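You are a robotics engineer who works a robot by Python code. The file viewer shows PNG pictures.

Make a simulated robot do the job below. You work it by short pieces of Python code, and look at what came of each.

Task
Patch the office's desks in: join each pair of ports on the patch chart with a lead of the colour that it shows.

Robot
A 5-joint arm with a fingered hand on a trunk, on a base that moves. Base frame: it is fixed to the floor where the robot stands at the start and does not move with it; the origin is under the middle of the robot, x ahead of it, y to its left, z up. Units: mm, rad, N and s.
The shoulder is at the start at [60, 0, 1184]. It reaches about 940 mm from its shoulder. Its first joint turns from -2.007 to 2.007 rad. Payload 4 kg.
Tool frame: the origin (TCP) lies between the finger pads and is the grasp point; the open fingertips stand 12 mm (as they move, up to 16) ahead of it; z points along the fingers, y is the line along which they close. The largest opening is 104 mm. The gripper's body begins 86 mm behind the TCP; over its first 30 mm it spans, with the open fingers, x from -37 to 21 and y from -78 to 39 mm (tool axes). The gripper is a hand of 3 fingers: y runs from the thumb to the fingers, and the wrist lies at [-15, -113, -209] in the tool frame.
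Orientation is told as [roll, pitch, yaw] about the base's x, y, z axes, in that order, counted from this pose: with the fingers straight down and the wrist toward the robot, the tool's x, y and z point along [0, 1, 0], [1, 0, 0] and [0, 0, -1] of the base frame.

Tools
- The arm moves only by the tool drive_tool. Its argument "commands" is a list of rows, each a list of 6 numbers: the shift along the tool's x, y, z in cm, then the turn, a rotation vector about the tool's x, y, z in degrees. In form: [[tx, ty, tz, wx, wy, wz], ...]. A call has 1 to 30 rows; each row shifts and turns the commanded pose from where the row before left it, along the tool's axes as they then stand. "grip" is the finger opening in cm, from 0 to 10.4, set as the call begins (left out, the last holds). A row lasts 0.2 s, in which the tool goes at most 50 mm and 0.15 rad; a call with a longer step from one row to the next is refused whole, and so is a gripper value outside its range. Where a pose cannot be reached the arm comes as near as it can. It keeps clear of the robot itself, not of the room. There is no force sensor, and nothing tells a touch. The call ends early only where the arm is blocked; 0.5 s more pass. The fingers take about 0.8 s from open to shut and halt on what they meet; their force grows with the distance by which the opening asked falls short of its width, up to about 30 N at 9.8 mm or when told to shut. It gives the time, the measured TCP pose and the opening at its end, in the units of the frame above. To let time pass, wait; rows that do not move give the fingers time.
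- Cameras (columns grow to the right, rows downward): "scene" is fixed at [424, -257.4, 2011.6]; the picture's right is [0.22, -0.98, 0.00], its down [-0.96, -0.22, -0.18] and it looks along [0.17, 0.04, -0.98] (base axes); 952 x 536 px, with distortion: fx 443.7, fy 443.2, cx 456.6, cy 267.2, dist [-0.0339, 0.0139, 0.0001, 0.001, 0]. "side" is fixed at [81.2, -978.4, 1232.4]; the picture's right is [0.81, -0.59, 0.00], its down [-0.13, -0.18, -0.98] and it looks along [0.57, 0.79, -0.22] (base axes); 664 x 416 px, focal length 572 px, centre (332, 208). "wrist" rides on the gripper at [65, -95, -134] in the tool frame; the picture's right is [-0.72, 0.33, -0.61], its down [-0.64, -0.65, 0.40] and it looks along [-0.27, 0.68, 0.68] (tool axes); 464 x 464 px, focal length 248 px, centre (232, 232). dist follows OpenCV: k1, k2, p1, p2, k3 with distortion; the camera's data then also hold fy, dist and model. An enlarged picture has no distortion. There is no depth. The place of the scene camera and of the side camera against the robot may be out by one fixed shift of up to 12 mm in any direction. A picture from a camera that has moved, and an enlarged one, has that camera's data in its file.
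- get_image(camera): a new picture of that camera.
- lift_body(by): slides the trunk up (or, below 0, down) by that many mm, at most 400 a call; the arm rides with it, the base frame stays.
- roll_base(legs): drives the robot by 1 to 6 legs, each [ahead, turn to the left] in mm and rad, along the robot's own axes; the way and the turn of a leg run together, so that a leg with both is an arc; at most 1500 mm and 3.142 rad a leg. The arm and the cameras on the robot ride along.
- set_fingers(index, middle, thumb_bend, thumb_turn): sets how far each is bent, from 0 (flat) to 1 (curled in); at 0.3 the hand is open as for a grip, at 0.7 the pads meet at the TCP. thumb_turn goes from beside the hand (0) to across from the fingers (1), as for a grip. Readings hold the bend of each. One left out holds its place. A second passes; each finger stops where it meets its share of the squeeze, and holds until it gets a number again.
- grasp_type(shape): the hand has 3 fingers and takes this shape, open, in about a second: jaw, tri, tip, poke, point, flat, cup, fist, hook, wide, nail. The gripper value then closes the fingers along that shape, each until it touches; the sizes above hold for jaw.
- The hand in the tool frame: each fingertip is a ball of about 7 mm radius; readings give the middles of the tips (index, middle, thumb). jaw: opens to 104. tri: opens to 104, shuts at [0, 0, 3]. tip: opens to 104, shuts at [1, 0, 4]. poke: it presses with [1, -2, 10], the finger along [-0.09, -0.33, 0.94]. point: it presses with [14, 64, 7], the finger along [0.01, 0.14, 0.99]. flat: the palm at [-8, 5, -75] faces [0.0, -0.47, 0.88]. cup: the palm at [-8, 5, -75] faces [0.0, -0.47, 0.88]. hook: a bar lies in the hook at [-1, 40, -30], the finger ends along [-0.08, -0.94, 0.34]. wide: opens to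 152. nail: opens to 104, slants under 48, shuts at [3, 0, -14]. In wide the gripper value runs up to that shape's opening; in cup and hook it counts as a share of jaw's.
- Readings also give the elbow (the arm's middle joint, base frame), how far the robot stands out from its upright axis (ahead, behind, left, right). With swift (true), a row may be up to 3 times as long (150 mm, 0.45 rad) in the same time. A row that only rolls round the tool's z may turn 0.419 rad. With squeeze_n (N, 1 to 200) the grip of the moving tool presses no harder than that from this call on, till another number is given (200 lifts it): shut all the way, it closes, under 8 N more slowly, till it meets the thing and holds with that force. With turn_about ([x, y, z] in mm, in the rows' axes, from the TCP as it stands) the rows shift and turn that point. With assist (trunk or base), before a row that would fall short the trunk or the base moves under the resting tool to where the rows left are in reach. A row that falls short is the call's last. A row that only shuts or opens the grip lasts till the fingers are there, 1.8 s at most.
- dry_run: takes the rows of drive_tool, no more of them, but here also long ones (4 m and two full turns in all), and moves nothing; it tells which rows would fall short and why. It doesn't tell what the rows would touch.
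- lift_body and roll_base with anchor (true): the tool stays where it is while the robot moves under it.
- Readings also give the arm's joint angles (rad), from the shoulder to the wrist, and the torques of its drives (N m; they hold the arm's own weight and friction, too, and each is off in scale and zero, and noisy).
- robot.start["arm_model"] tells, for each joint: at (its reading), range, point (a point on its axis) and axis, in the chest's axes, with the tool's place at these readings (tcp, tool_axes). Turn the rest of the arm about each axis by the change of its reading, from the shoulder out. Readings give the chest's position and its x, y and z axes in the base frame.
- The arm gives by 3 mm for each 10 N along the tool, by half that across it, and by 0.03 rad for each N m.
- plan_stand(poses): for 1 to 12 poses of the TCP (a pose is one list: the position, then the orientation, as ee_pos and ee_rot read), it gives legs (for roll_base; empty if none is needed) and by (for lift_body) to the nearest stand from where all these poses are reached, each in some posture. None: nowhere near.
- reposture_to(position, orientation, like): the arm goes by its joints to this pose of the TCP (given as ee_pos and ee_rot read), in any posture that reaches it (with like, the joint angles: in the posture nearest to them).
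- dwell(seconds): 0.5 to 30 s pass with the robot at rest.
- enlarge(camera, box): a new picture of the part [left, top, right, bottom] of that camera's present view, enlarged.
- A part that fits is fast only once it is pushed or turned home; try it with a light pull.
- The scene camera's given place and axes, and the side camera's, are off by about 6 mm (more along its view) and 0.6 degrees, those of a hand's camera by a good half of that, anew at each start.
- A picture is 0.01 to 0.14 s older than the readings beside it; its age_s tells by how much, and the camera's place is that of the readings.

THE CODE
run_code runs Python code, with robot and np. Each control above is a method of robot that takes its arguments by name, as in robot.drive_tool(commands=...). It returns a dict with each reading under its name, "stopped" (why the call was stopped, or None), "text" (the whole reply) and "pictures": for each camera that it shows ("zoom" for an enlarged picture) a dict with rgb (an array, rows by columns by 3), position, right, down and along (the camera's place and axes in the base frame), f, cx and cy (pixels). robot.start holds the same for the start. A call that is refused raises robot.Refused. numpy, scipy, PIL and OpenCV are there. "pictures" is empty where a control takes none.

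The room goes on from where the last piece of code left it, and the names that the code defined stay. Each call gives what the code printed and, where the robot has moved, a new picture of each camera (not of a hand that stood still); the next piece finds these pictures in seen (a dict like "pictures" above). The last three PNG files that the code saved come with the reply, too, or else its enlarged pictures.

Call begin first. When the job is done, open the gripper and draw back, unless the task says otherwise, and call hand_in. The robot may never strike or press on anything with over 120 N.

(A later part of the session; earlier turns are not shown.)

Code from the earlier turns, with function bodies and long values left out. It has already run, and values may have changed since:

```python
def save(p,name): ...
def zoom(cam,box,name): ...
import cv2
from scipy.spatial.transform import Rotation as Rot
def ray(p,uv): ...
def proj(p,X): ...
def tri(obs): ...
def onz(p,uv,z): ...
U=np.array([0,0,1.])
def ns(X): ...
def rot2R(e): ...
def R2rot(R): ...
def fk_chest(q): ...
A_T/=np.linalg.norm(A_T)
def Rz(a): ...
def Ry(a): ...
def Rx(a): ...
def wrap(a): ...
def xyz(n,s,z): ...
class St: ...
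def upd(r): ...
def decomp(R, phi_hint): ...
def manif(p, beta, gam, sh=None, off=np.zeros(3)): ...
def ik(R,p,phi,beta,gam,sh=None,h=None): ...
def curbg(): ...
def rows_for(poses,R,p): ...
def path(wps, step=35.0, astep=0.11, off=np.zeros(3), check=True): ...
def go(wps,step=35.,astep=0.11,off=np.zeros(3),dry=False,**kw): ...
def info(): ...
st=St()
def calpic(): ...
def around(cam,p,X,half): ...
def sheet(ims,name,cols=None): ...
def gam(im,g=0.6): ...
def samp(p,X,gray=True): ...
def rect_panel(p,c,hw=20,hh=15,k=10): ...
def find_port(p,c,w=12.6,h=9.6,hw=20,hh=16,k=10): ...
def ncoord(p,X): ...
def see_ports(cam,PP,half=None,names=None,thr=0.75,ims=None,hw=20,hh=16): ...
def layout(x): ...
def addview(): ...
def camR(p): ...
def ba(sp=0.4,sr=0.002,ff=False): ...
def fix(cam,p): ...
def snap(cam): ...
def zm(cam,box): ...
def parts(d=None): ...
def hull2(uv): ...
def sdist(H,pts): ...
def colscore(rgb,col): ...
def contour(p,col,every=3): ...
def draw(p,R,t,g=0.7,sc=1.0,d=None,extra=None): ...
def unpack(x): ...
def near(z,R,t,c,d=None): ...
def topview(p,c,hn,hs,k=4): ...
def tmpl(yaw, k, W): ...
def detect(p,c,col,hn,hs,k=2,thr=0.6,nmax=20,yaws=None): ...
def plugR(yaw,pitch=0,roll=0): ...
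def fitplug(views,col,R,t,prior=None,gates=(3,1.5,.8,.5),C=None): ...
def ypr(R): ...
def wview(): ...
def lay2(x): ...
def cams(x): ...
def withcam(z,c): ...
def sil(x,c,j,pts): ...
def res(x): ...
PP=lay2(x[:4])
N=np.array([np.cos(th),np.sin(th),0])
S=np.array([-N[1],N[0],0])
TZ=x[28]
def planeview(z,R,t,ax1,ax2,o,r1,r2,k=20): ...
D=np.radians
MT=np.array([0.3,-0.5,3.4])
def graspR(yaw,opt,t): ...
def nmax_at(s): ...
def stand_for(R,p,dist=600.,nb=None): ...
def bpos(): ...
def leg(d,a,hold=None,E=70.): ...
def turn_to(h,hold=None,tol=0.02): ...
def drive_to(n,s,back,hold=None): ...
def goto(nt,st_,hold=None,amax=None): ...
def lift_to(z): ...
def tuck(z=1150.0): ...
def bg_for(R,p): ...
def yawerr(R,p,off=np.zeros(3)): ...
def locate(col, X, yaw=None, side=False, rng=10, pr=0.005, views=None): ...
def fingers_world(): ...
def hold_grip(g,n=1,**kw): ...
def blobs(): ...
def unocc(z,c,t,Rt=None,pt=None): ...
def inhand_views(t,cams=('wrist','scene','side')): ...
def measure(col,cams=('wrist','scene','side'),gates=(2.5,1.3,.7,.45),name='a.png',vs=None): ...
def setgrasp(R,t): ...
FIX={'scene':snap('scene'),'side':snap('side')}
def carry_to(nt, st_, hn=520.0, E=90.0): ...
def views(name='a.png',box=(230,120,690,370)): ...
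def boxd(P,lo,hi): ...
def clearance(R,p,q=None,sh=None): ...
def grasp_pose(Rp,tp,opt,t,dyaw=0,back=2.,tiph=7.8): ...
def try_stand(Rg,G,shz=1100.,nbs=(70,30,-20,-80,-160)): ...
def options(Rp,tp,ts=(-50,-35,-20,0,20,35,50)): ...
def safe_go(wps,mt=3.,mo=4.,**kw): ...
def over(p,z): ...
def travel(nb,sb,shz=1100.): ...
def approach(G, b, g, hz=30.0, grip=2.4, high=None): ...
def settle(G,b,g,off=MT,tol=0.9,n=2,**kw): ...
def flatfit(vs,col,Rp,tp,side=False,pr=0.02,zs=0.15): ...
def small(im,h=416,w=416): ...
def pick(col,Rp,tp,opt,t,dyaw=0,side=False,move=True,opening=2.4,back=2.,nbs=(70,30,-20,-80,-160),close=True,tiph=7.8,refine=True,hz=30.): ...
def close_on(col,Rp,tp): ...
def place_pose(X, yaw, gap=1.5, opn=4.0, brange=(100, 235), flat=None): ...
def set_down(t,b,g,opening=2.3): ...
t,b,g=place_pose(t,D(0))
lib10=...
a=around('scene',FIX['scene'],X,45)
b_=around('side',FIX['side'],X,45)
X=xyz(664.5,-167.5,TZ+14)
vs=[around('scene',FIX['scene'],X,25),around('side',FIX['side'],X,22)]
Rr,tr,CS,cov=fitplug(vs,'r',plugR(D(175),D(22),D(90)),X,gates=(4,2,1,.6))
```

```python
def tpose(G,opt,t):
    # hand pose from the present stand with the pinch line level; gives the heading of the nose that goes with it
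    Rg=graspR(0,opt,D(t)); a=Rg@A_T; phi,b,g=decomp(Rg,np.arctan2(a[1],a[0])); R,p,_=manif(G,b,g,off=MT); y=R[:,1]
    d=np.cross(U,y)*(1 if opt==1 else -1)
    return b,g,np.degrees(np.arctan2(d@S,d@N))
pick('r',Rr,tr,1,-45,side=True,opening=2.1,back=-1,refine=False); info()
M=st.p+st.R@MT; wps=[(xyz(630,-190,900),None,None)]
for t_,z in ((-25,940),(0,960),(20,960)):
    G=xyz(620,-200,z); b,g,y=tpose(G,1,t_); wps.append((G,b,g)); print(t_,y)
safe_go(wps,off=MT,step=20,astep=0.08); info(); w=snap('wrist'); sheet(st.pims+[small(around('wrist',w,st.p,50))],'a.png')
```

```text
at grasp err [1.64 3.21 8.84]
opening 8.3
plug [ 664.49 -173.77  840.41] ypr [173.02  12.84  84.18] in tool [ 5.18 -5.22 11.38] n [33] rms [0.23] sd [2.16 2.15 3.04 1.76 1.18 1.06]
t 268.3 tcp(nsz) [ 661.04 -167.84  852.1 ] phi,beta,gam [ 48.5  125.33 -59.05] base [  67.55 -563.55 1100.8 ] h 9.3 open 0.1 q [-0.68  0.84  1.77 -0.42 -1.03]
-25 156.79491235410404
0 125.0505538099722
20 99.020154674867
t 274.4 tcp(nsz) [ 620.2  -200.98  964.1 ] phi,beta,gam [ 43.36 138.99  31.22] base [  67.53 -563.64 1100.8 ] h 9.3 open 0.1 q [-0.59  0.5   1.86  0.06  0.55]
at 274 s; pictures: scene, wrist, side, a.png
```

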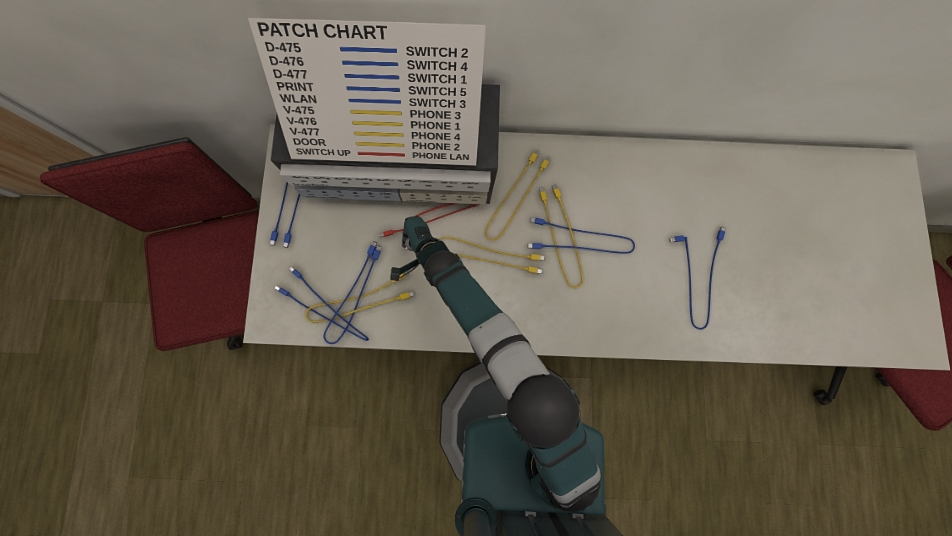

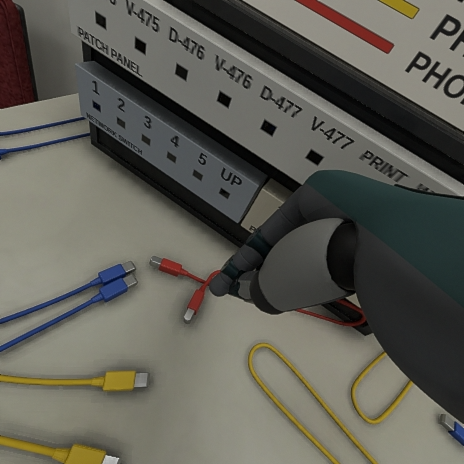

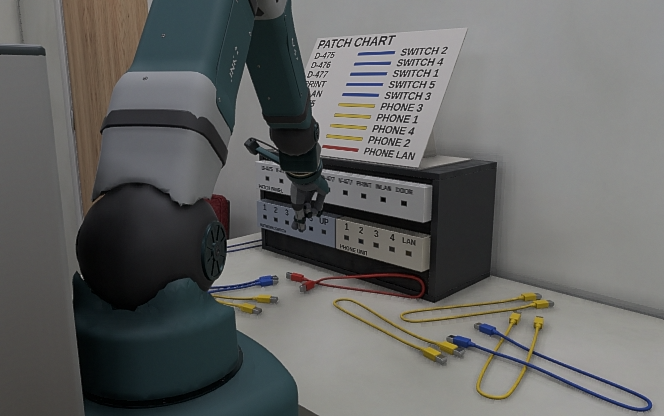

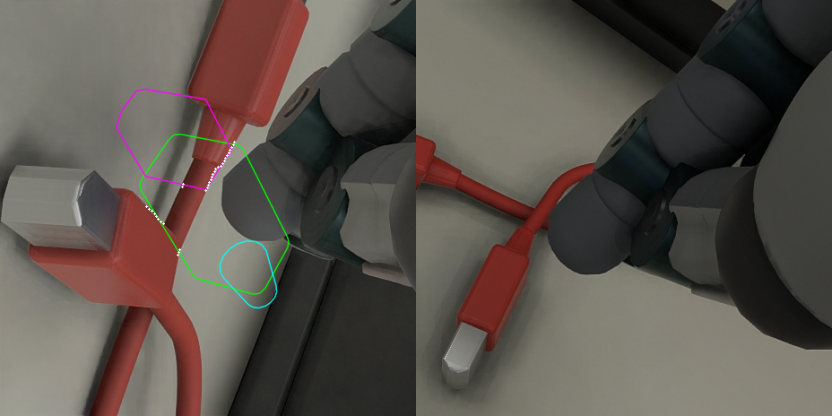

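```python
lib10=lib10.replace("""    print('at grasp err',ns(st.p+st.R@MT-G))
""","""    e=st.p+st.R@MT-G; print('at grasp err',ns(e))
    if e[2]>2.0:
        go([(G+U*25,b,g)],off=MT,step=10); raise RuntimeError('fingers held up')
""").replace("step=8); measure(col","step=8)\n    if st.r['opening']<5.5: raise RuntimeError('lost')\n    measure(col"); exec(lib10)
lib11=r'''
def room(z,Rp,tp,opt,t,dyaw=0,opening=2.4,back=2.,tiph=7.8):
    Rg,G=grasp_pose(Rp,tp,opt,t,dyaw,back,tiph); k=4; c=over(G,TZ+6); im=topview(z,c,45,45,k); m=np.max([colscore(im,cc) for cc in 'rby'],0)>0.9
    o=gam(im,0.8).copy(); fr=[]; h=opening*5+7
    for P_,r in (([0,h,0],7.5),([0,-h,0],7.5),([1,h+10,-17],10),([0,-h-14,-18],10)):
        X=G+Rg@np.array(P_,float); u=(int((45-(X-c)@S)*k),int((45-(X-c)@N)*k)); mm=np.zeros(m.shape,np.uint8); cv2.circle(mm,u,int(r*k),1,-1)
        fr.append(round(float(m[mm>0].mean()),2)); cv2.circle(o,u,int(r*k),(0,255,0) if r<8 else (255,255,0),1)
    print('room',fr); return o,fr
def fit3(col,X,yaw,pitch=0,roll=0,cams=('scene','side')):
    vs=[around(c,FIX[c],X,25) for c in cams]
    R,t,CS,cov=fitplug(vs,col,plugR(D(yaw),D(pitch),D(roll)),X,gates=(4,2,1,.6)); print(ns(t),ypr(R),[len(c) for c in CS])
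    return R,t,vs,[small(draw(z,R,t,extra=c),360,360) for z,c in zip(vs,CS)]
'''
exec(lib11)
go([(xyz(560,-480,1100),D(125),D(-30))],grip=2.0)
z=around('scene',FIX['scene'],tr,40); dt=detect(z,over(tr,TZ+12),'r',8,8,nmax=1,thr=.2,yaws=D(np.arange(150,200,5)))[0]
Rr,tr,vs,ims=fit3('r',dt[0],np.degrees(dt[1]),15,85)
sheet(ims+[room(z,Rr,tr,1,-45,opening=1.9,back=-8)[0]],'a.png')
```

```text
[ 660.34 -177.13  831.61] [158.54  10.25  91.5 ] [21, 20]
room [0.0, 0.39, 0.0, 0.0]
at 279 s; pictures: scene, wrist, side, a.png
```

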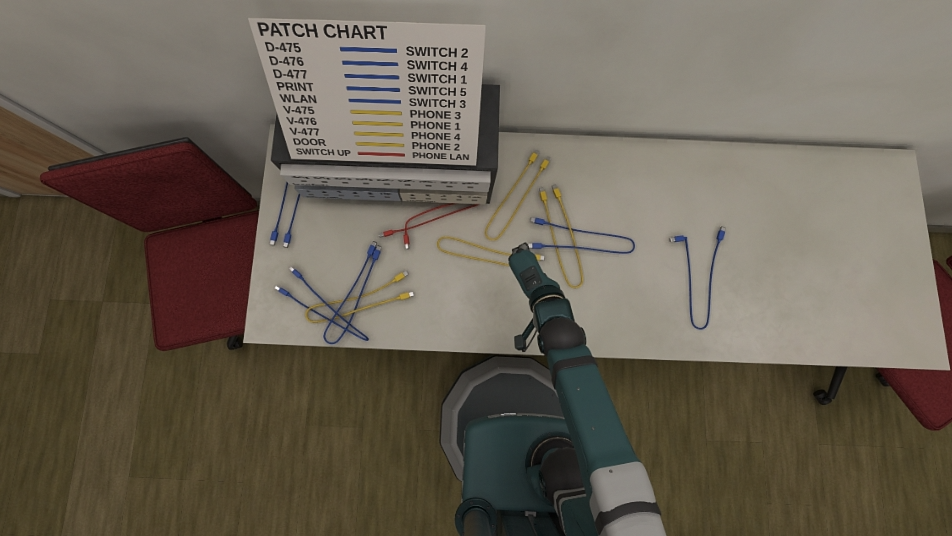

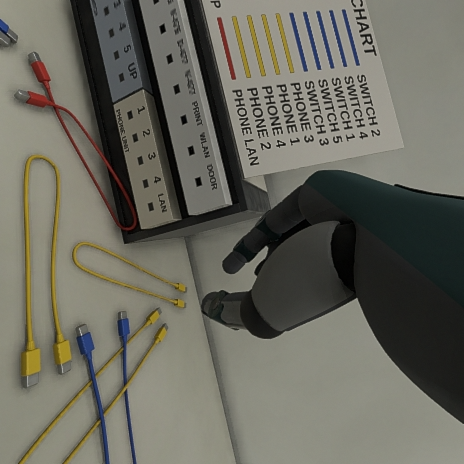

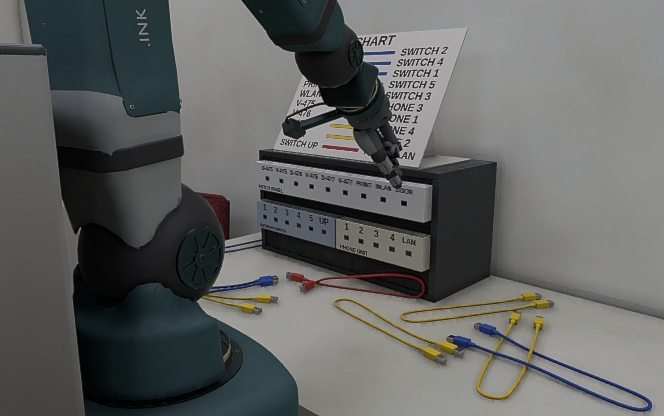

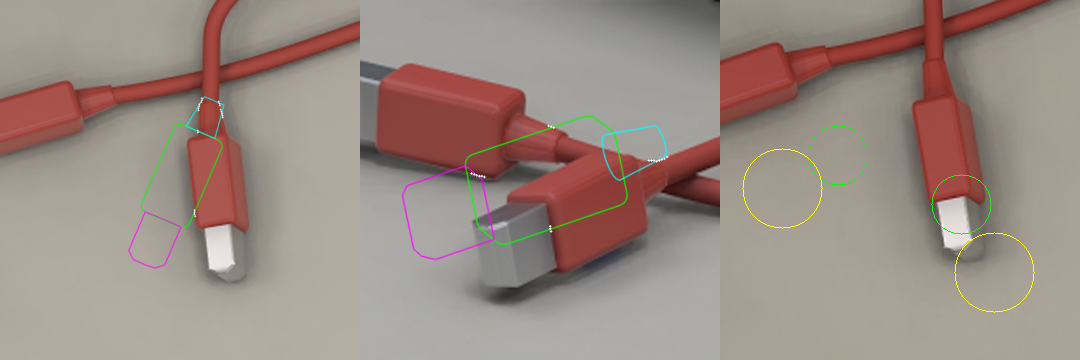

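```python
lib11+=r'''
def find(col,X,rng=15,yaw=None,dy=35,cams=('scene','side'),rolls=(0,90),h=7.,extra=[],free=False):
    # full pose of a plug on the table near X
    z=around('scene',FIX['scene'],X,20+rng*0.5); dt=detect(z,over(X,TZ+h),col,rng,rng,nmax=1,thr=.1,yaws=None if yaw is None else D(yaw+np.arange(-dy,dy+1,5)))[0]
    vs=[around('scene',FIX['scene'],dt[0],25)]+[around(c,FIX[c] if c!='wrist' else snap(c),dt[0],25 if c!='wrist' else 40) for c in cams if c!='scene']+extra
    C=[contour(v,col)[0] for v in vs]; best=None
    for ro in rolls:
        t0=over(dt[0],TZ+h-1); R0_=plugR(dt[1],0,D(ro)); hz=6 if ro==0 else 7.3
        def prior(R,t):
            e=Rot.from_matrix(R0_.T@R).as_rotvec(); return np.r_[e/[.5 if free else .06,.3 if free else .06,.3],(t-t0)[:2]/4,(t[2]-TZ-hz)/(4 if free else 0.4 if len(vs)>1 else .1)]
        R,t,CS,cov=fitplug(vs,col,R0_,t0,prior=prior,gates=(3,1.5,.8,.5),C=C)
        sc_=sum(np.exp(-(near(v,R,t,c)/0.3)**2).sum() for v,c in zip(vs,CS) if len(c))
        if best is None or sc_>best[0]: best=(sc_,R,t,CS)
    sc_,R,t,CS=best; print('found',col,ns(t),'ypr',ypr(R),'det %.2f'%dt[2],'n',[len(c) for c in CS],'score %.0f'%sc_)
    st.fims=[small(draw(v,R,t,extra=c),360,360) for v,c in zip(vs,CS)]; st.fz=vs[0]
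    return R,t
'''
exec(lib11)
Rr,tr=find('r',xyz(655,-190,TZ+8),yaw=185,rolls=(60,90,120),h=9,free=True,cams=('scene','side','wrist'))
sheet(st.fims+[room(st.fz,Rr,tr,1,-45,opening=2.5,back=0)[0]],'a.png'); options(Rr,tr,ts=(-55,-50,-45))
```

```text
found r [ 658.66 -186.81  829.73] ypr [-170.61    0.56  101.2 ] det 0.90 n [153, 58, 119] score 285
room [0.0, 0.0, 0.0, 0.0]
2 -55 {'nb': 70, 'sb': 112.0, 'D': 428.0, 'az': -33.0, 'b': 117.0, 'g': 67.0, 'cl': [8.0, 87.0]}
2 -50 {'nb': 70, 'sb': 137.0, 'D': 442.0, 'az': -35.0, 'b': 121.0, 'g': 63.0, 'cl': [11.0, 86.0]}
2 -45 {'nb': 70, 'sb': 169.0, 'D': 463.0, 'az': -37.0, 'b': 124.0, 'g': 59.0, 'cl': [12.0, 85.0]}
1 -55 {'nb': 70, 'sb': -819.0, 'D': 641.0, 'az': 52.0, 'b': 117.0, 'g': -67.0, 'cl': [7.0, 89.0]}
at 279 s; pictures: a.png
```

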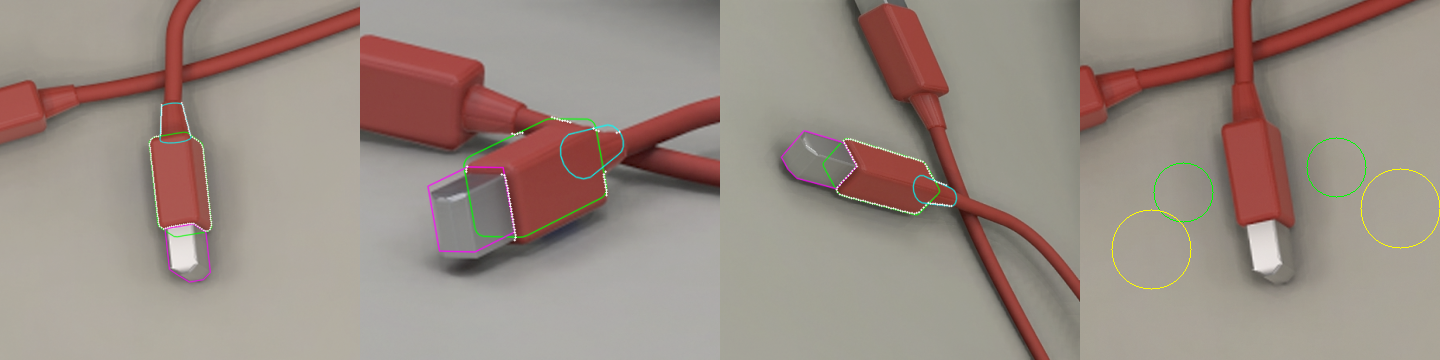

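```python
tr=tr-U*1.0
pick('r',Rr,tr,2,-50,side=True,opening=2.5,back=0,refine=False,close=False)
hold_grip(0,squeeze_n=8); setgrasp(Rr,tr); print(st.r['opening'])
go([(st.p+U*25,None,None)],step=8); print(st.r['opening']); assert st.r['opening']>5.5
measure('r',cams=('wrist','scene'),name=None); ims=st.ims
wps=[(xyz(580,-210,890),None,None)]
for t_,n_,z in ((-25,520,890),(0,490,880)):
    G=xyz(n_,-250,z); b,g,y=tpose(G,2,t_); wps.append((G,b,g)); print(t_,y)
safe_go(wps,off=MT,step=20,astep=0.08); info(); w=snap('wrist'); sheet(ims+[small(around('wrist',w,st.p,50))],'a.png')
```

```text
at grasp err [-1.77  0.72 -0.7 ]
12.2
11.5
plug [ 658.68 -188.39  853.33] ypr [-168.11   -0.61   91.06] in tool [0.16 2.14 6.  ] n [110, 105] rms [0.16, 0.15] sd [0.51 0.17 0.37 0.07 0.04 0.08]
-25 -167.62519968102944
0 -138.61638469313405
t 312.9 tcp(nsz) [ 490.34 -253.13  883.7 ] phi,beta,gam [-38.75 143.11   0.19] base [  70.06  127.92 1101.6 ] h 17.6 open 11.6 q [ 0.98  0.52  2.08 -0.1   0.01]
at 313 s; pictures: scene, wrist, side, a.png
```

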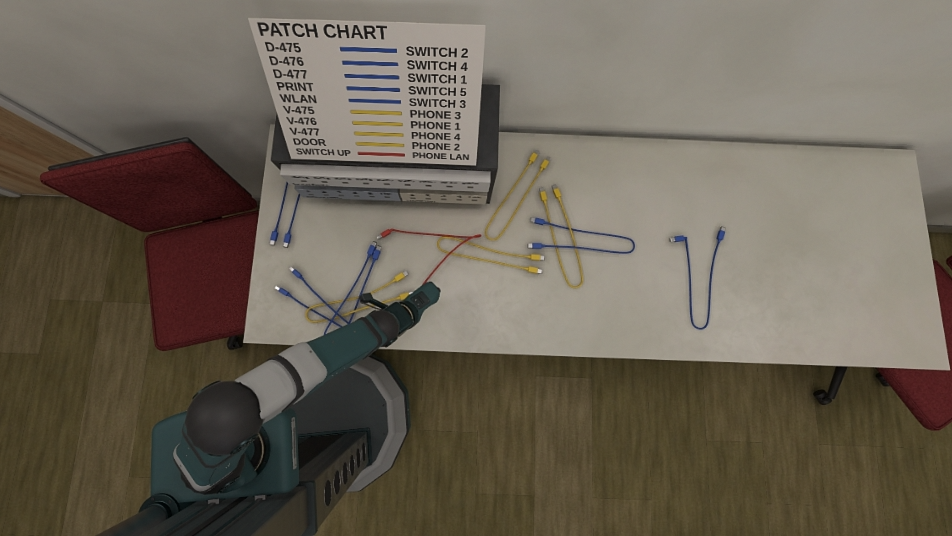

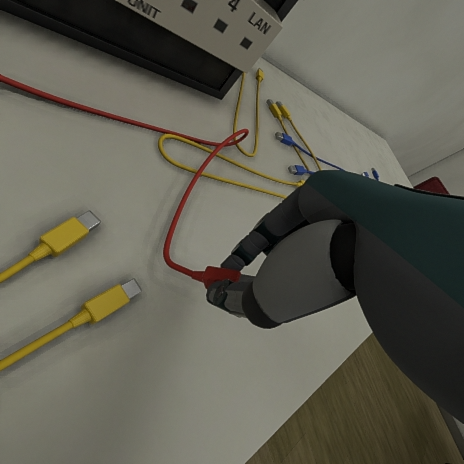

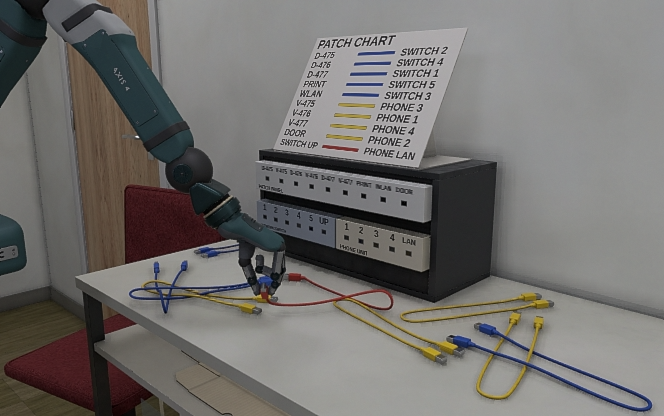

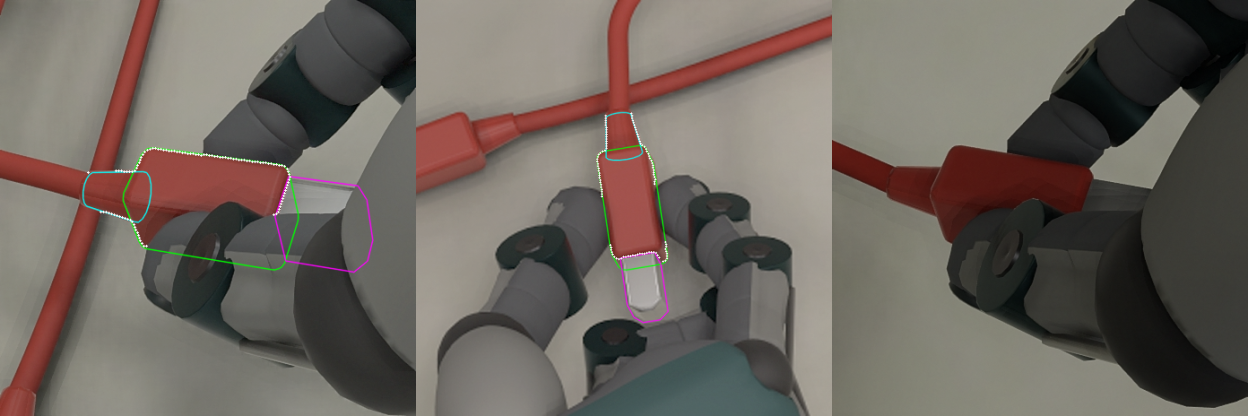

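```python
def land(G,b,g,pitch,zc=8.5):
    # lower a nose-down plug so that the table pivots it level
    R,p,_=manif(G,b,g,off=MT); x=R@st.gR[:,0]; d=x*[1,1,0]; d/=np.linalg.norm(d); wps=[]
    for a in np.linspace(D(pitch),0,6):
        wps.append((over(G,TZ+max(zc,25*np.sin(a)+5.5*np.cos(a)))+d*25*(1-np.cos(a)),b,g))
    go([(wps[0][0]+U*6,b,g)]+wps,off=MT,step=4)
G=xyz(490,-250,0); b,g,y=tpose(over(G,TZ+9),2,0); land(G,b,g,50,9.0); info(); w=snap('wrist'); ims=[small(around('wrist',w,st.p,50))]
wps=[]
for t_ in (15,30,42,50):
    G=xyz(480,-270,TZ+9.5); b,g,y=tpose(G,2,t_); wps.append((G,b,g)); print(t_,y)
safe_go(wps,off=MT,step=10,astep=0.06); info(); print(st.r['opening']); w=snap('wrist'); ims+=[small(around('wrist',w,st.p,50)),small(around('side',FIX['side'],st.p,45))]; sheet(ims,'a.png')
```

```text
t 316.5 tcp(nsz) [ 490.32 -248.05  832.1 ] phi,beta,gam [-38.71 142.77  -0.19] base [  69.97  128.04 1101.6 ] h 17.6 open 12.3 q [ 0.98  0.65  2.08 -0.23  0.  ]
15 -120.0960365806151
30 -104.02303324263855
42 -95.15209436925461
50 -90.86637080407931
t 321.3 tcp(nsz) [ 479.87 -268.25  830.9 ] phi,beta,gam [-36.47 121.   -63.08] base [  69.99  128.13 1101.6 ] h 17.6 open 11.0 q [ 0.94  0.75  2.24 -0.89 -1.1 ]
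11.0
at 321 s; pictures: scene, wrist, side, a.png
```

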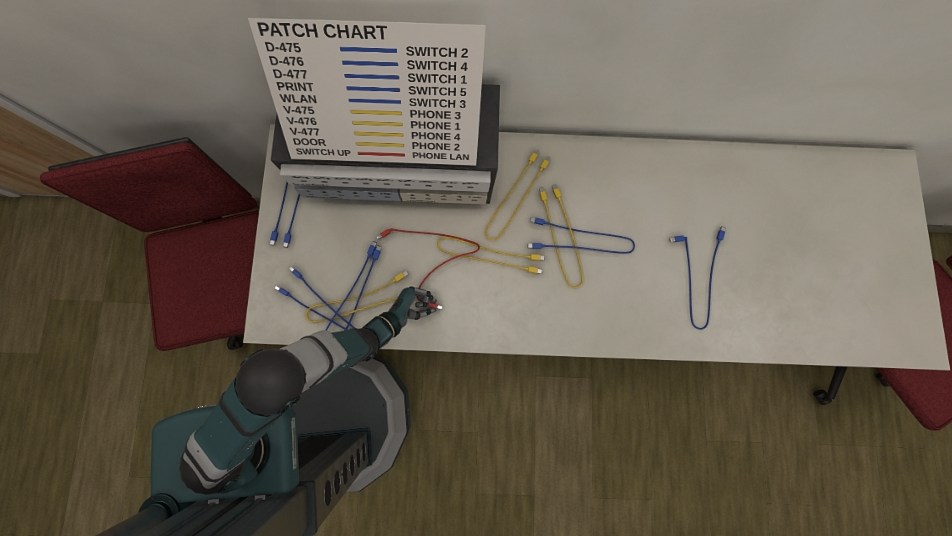

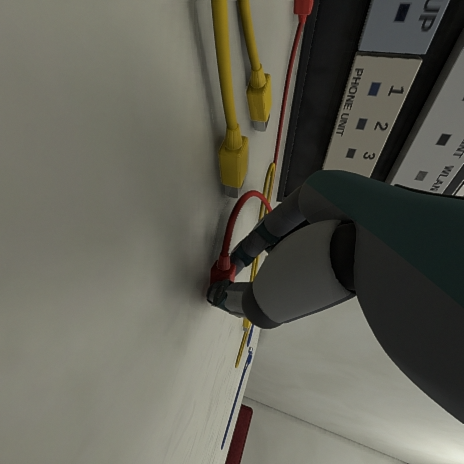

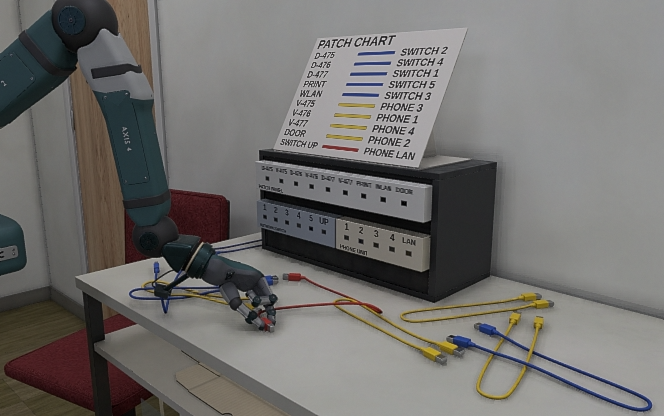

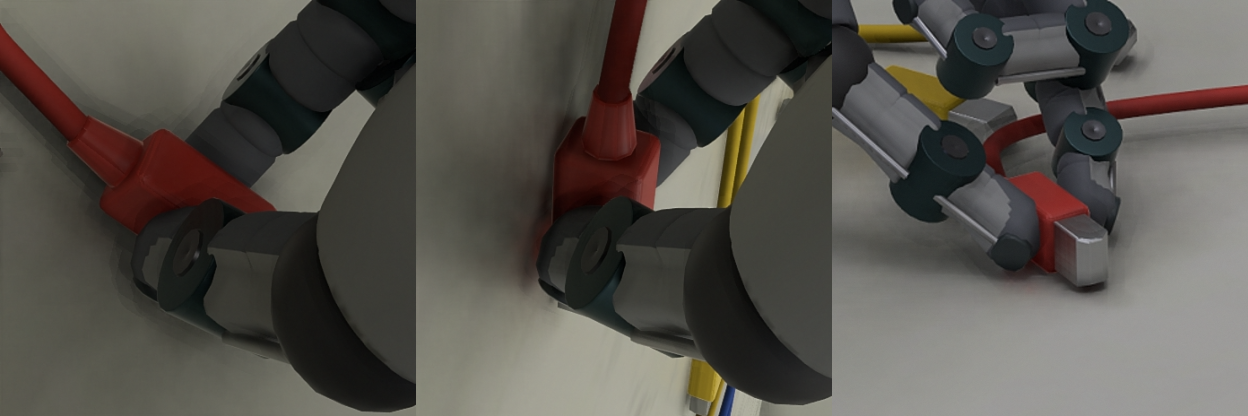

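```python
hold_grip(0,squeeze_n=200); print(st.r['opening'])
y=st.R[:,1]; d=-np.cross(U,y); yaw=np.arctan2(d@S,d@N); setgrasp(plugR(yaw,0,D(90)),over(st.p+st.R@MT,TZ+7.4))
go([(st.p+U*30,None,None)],step=8); R,t=measure('r',gates=(3,2,1,.6,.45))
def ins_pose(port,gap,roll=None):
    # hand pose that holds the plug's tip 'gap' mm before the face of the port
    cands=[plugR(0,0,r) for r in ((0,np.pi) if roll is None else (roll,))]
    Rp=min(cands,key=lambda Rp:(Rp@st.gR.T@A_T)[2]); t=PP[port]-N*(gap+26.); R=Rp@st.gR.T
    return R,t,Rp
Rh,t,Rp=ins_pose('LAN',0); a=Rh@A_T; print(np.degrees(decomp(Rh,np.arctan2(a[1],a[0]))),stand_for(Rh,t+13*N-Rh@st.gt,nb=70))
```

```text
9.9
plug [ 480.48 -267.52  856.18] ypr [-99.76  -0.06  90.18] in tool [ 2.27 -0.67  3.08] n [90, 58, 93] rms [0.24, 0.22, 0.14] sd [0.61 0.26 0.21 0.05 0.06 0.04]
[-35.37 133.28 172.13] (70, np.float64(264.1101367675756), np.float64(675.9392118370955))
at 323 s; pictures: scene, wrist, side, a.png
```

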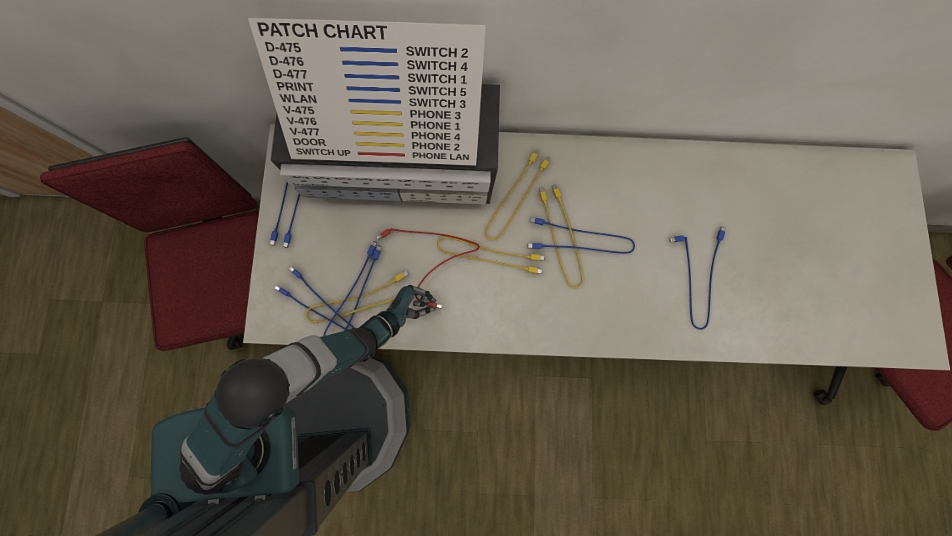

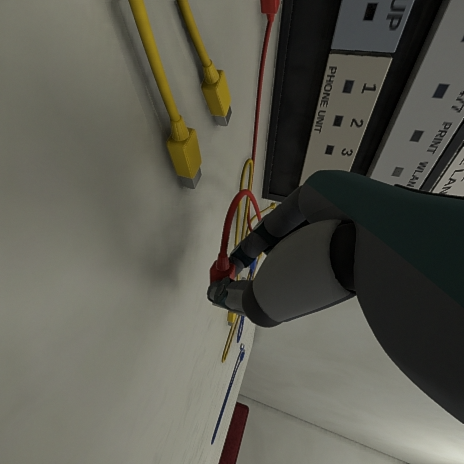

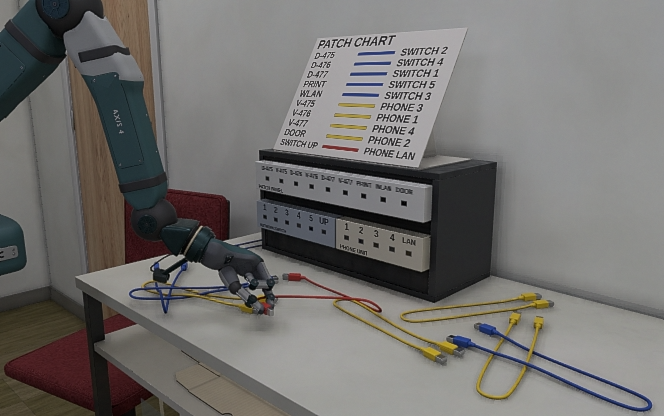

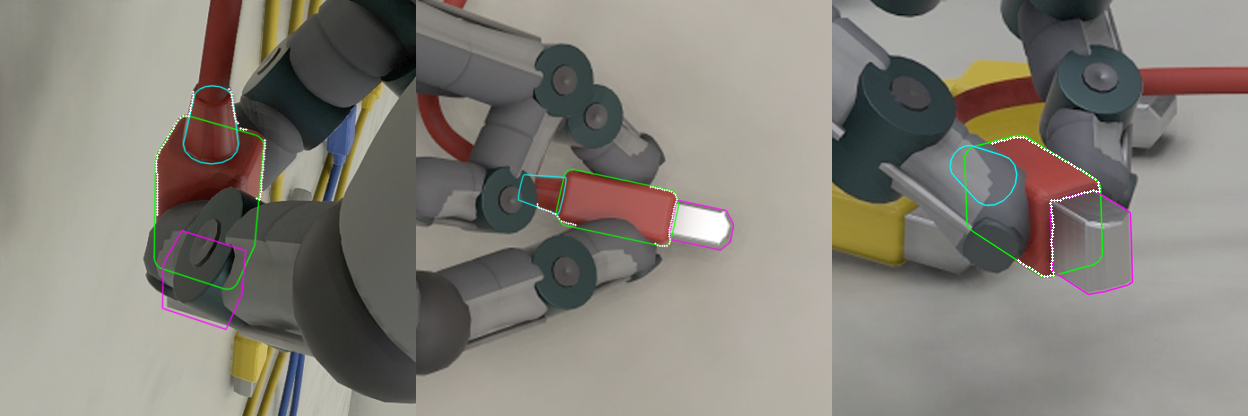

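```python
M=st.p+st.R@MT; _,b,g=curbg()
safe_go([(xyz(520,-230,980),D(140),g),(xyz(530,-200,1020),D(170),g)],off=MT,step=20,astep=0.08)
lift_to(1380); safe_go([(xyz(530,-200,1310),D(180),g)],off=MT,step=20,astep=0.08); z1=zm('side',(130,0,460,330))
safe_go([(xyz(530,-200,1310),D(180),D(55))],off=MT,astep=0.08); z2=zm('side',(130,0,460,330))
safe_go([(xyz(530,-200,1310),D(180),D(170))],off=MT,astep=0.08); 
safe_go([(xyz(560,-240,1270),D(134),D(170))],off=MT,astep=0.08); z3=zm('side',(130,0,460,330)); info()
gR0=st.gR.copy(); R,t=measure('r',cams=('wrist','scene'),gates=(3,2,1,.6,.45),name=None); print(np.degrees(Rot.from_matrix(gR0.T@st.gR).as_rotvec()))
sheet([small(z) for z in (z1,z2,z3)]+st.ims,'a.png',3)
```

```text
t 345.4 tcp(nsz) [ 557.12 -239.36 1268.8 ] phi,beta,gam [-30.39 134.24 170.  ] base [  70.73  128.31 1379.8 ] h 17.6 open 7.6 q [ 0.84  0.35  2.23 -0.23  2.97]
plug [ 554.8  -246.21 1267.88] ypr [-1.74  0.64  1.1 ] in tool [6.83 1.52 2.04] n [26, 23] rms [0.4, 1.8] sd [2.56 3.9  1.34 1.11 0.27 1.21]
[ 1.64 -1.18 -8.18]
at 345 s; pictures: scene, wrist, side, a.png
```

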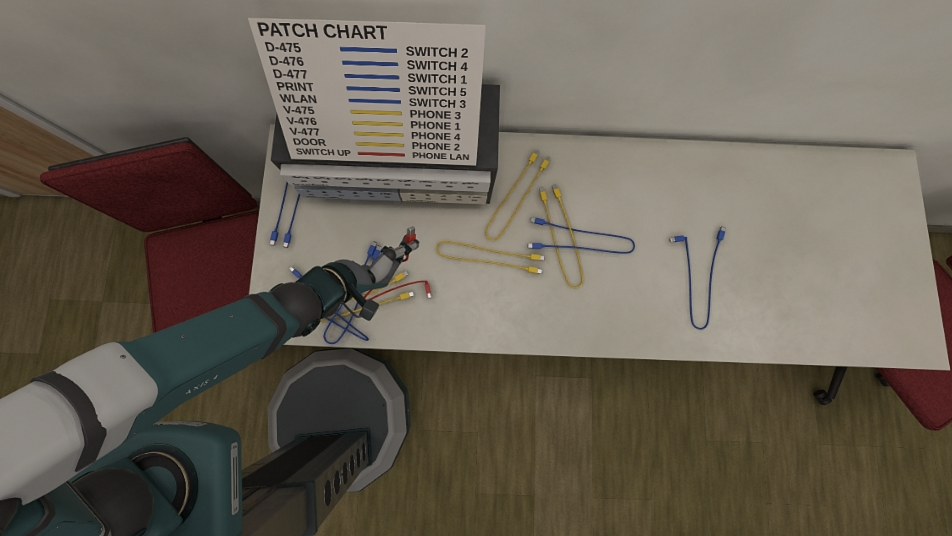

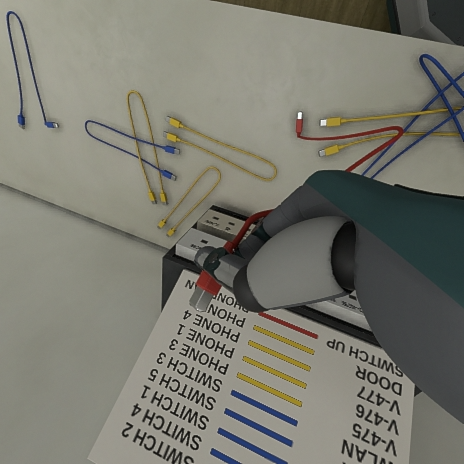

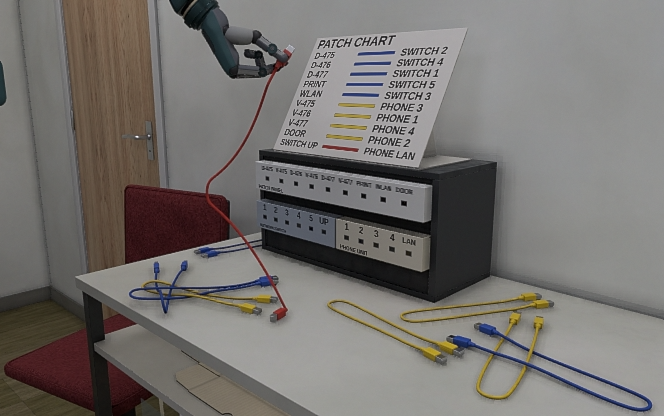

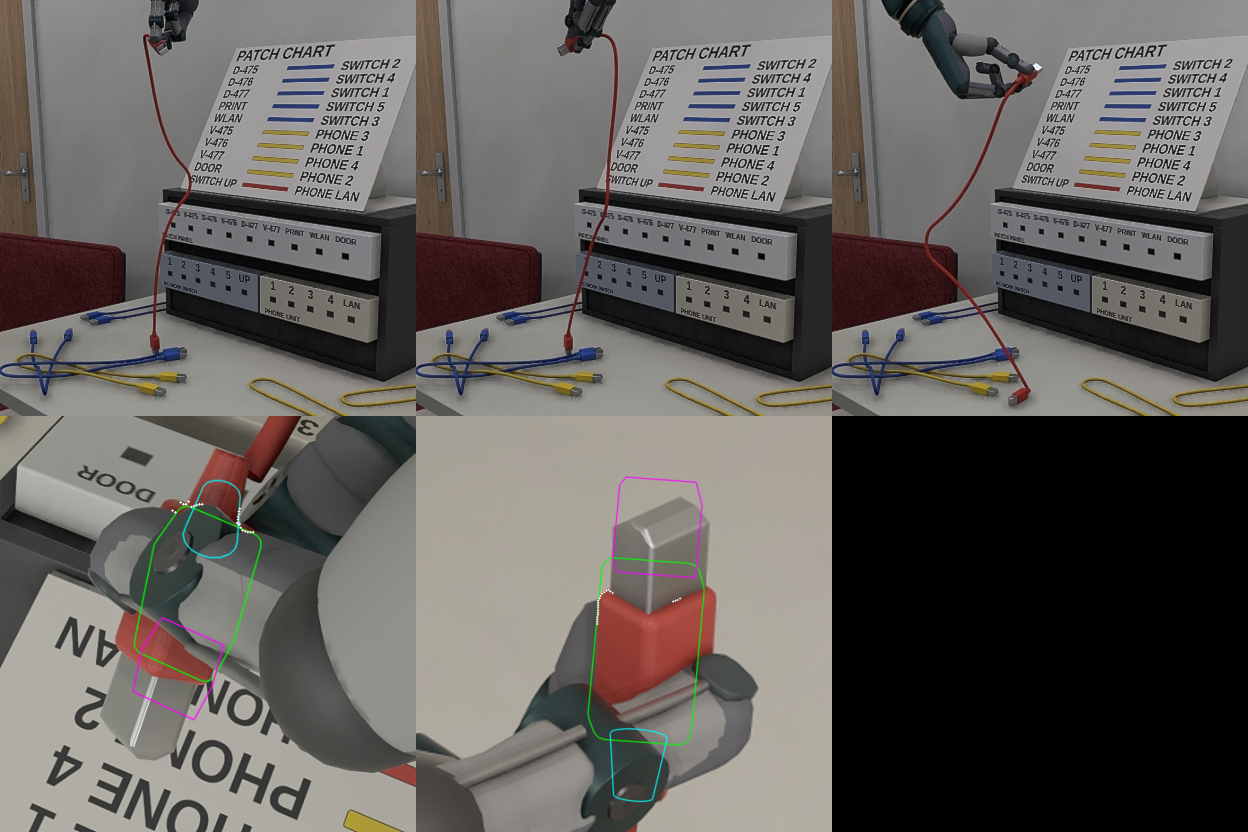

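```python
hold_grip(0,squeeze_n=12); print(st.r['opening'],st.tips)
safe_go([(xyz(600,-300,1250),D(140),D(130))],off=MT,step=15,astep=0.06); lift_to(1230); z1=zm('side',(130,60,460,390))
safe_go([(xyz(660,-310,1050),D(135),D(110))],off=MT,step=15,astep=0.06); lift_to(1100); z2=zm('side',(130,60,460,390)); info()
safe_go([(xyz(690,-310,TZ+40),D(130),D(100))],off=MT,step=12,astep=0.06); z3=zm('side',(130,60,460,390))
sheet([small(z) for z in (z1,z2,z3)]+[small(around('side',FIX['side'],st.p,45)),small(around('scene',FIX['scene'],st.p,45))],'a.png',3)
```

```text
0.1 [[  2.2   1.2   2.8]
 [ -7.4  -3.5 -51.7]
 [ 11.4   3.9   1.4]]
t 357.5 tcp(nsz) [ 657.67 -309.18  920.  ] phi,beta,gam [-32.58 135.02 110.07] base [  70.85  126.06 1099.4 ] h 17.6 open 0.1 q [ 0.87  0.74  1.74 -0.12  1.92]
at 359 s; pictures: scene, wrist, side, a.png
```

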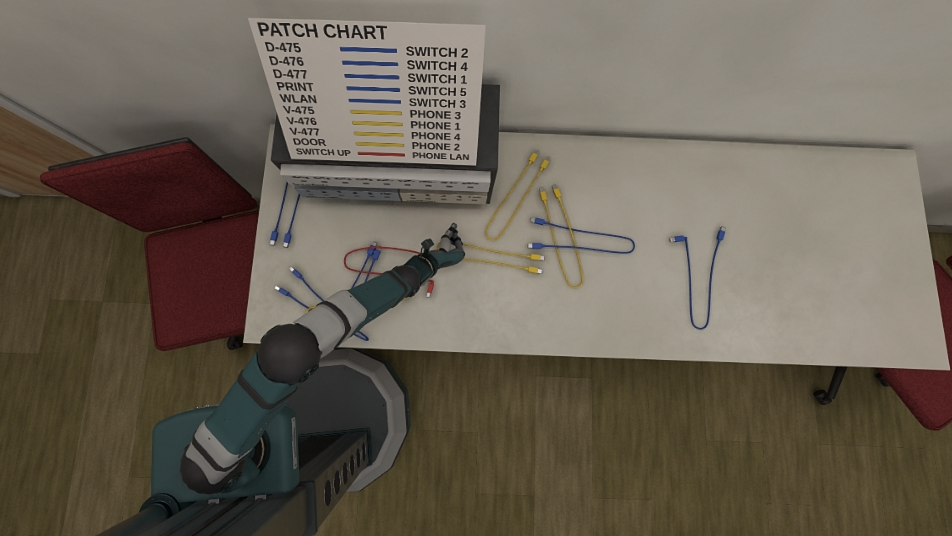

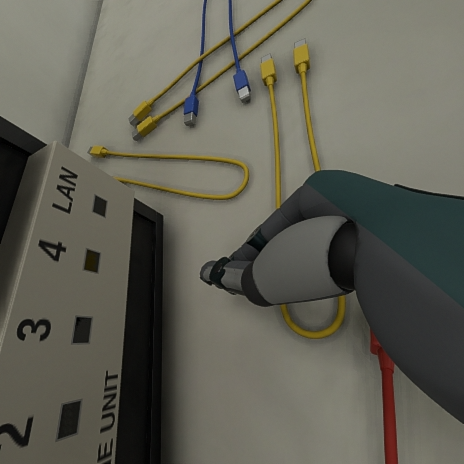

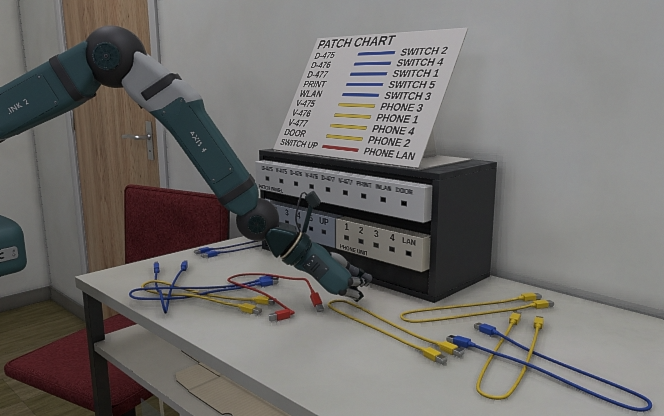

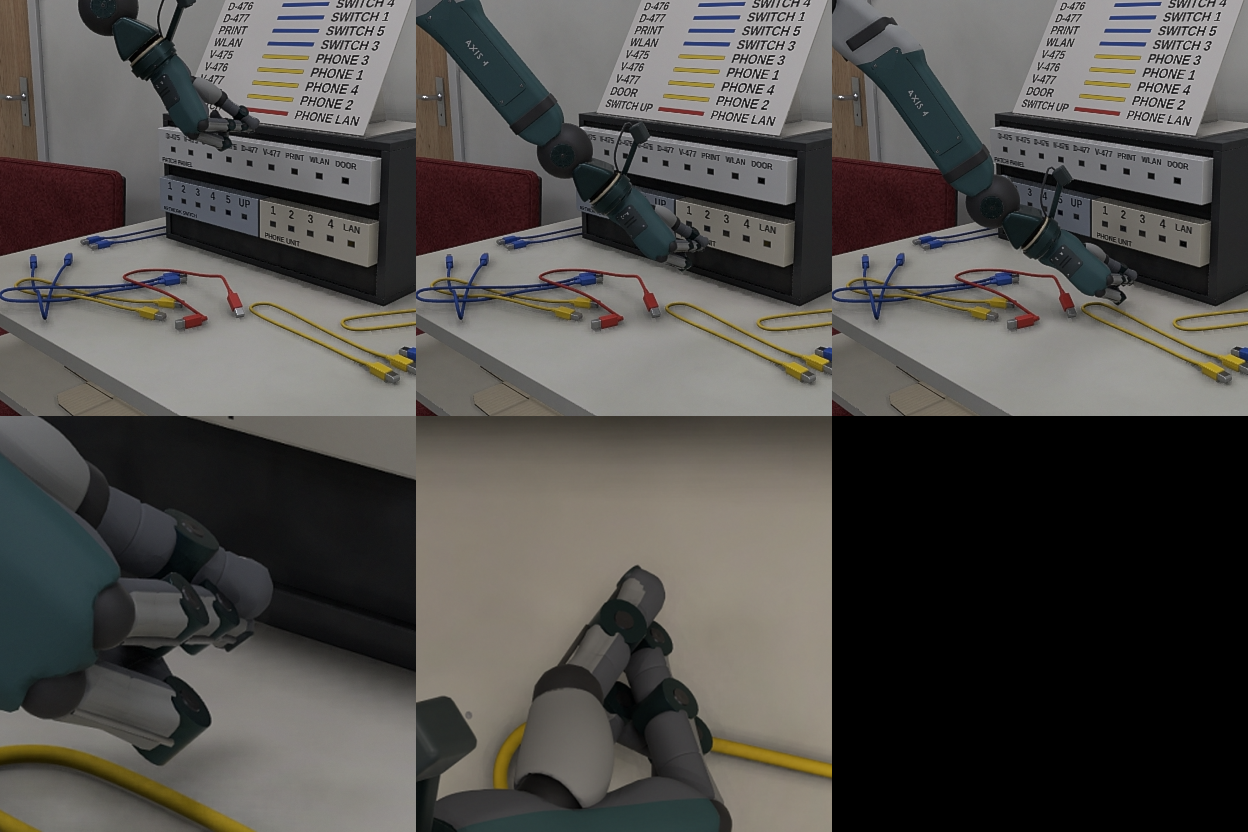

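```python
go([(st.p+U*60-N*40,None,None)],grip=2.4); print(st.tips); safe_go([(xyz(560,0,1100),D(125),D(30))]); tuck(); print(st.tips)
z1=zm('scene',(320,210,480,330)); z2=zm('side',(215,255,345,335)); sheet([small(z1,416,700),z2],'a.png')
```

```text
[[  0.3  18.8   4.3]
 [ -9.4  -4.1 -47.1]
 [  0.2 -20.1   2.7]]
[[  0.3  18.8   4.3]
 [ -9.4  -4.1 -47.1]
 [  0.2 -20.1   2.7]]
at 369 s; pictures: scene, wrist, side, a.png
```

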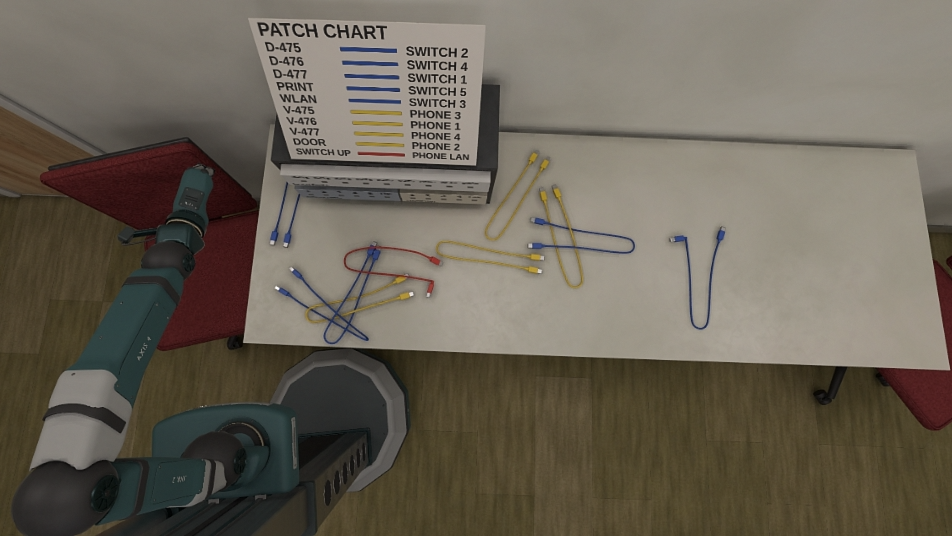

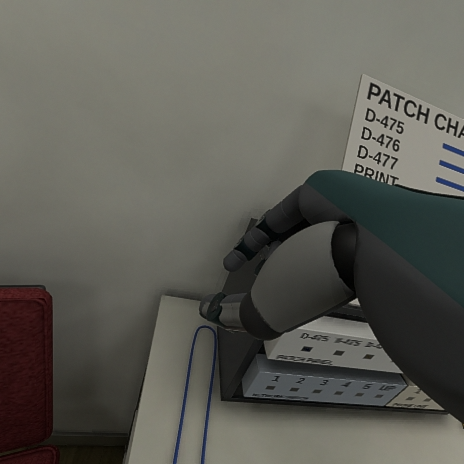

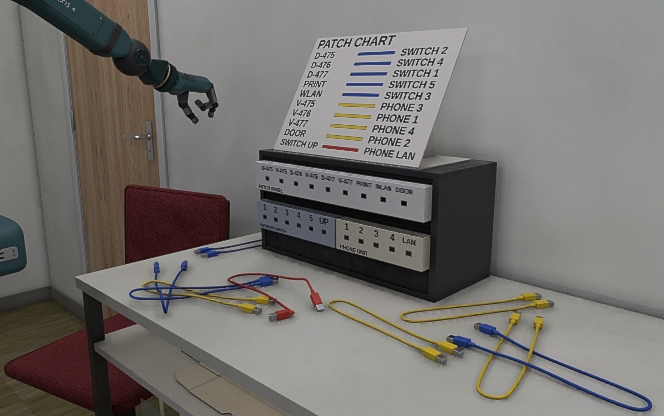

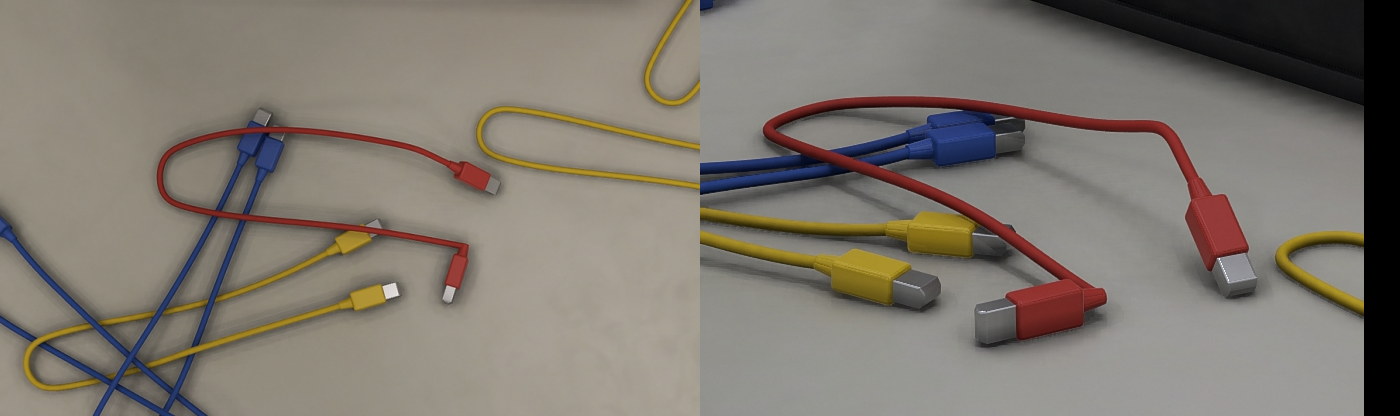

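```python
X,e=tri([(z1,((472+ (952*416/536-700)/2)*536/416,175*536/416)),(z2,(1218-700,228))]); print(ns(X),e)
Rr,tr,vs,ims=fit3('r',X,-118,40,0)
tt=50-ypr(Rr)[1]; print(tt)
sheet(ims+[room(around('scene',FIX['scene'],tr,30),Rr,tr,2,tt)[0]],'a.png'); options(Rr,tr,ts=(tt,))
```

```text
[ 602.43 -268.32  838.42] [0.07091433034734697, 0.07091433034741994]
[ 601.93 -268.04  836.8 ] [-109.15   34.79   -0.25] [147, 193]
15.207593861105359
room [0.12, 0.0, 0.28, 0.0]
2 15.207593861105359 {'nb': 70, 'sb': 110.0, 'D': 487.0, 'az': -38.0, 'b': 140.0, 'g': -24.0, 'cl': [22.0, 90.0]}
1 15.207593861105359 {'nb': 70, 'sb': -237.0, 'D': 606.0, 'az': 0.0, 'b': 220.0, 'g': -156.0, 'cl': [23.0, -34.0]}
at 369 s; pictures: a.png
```

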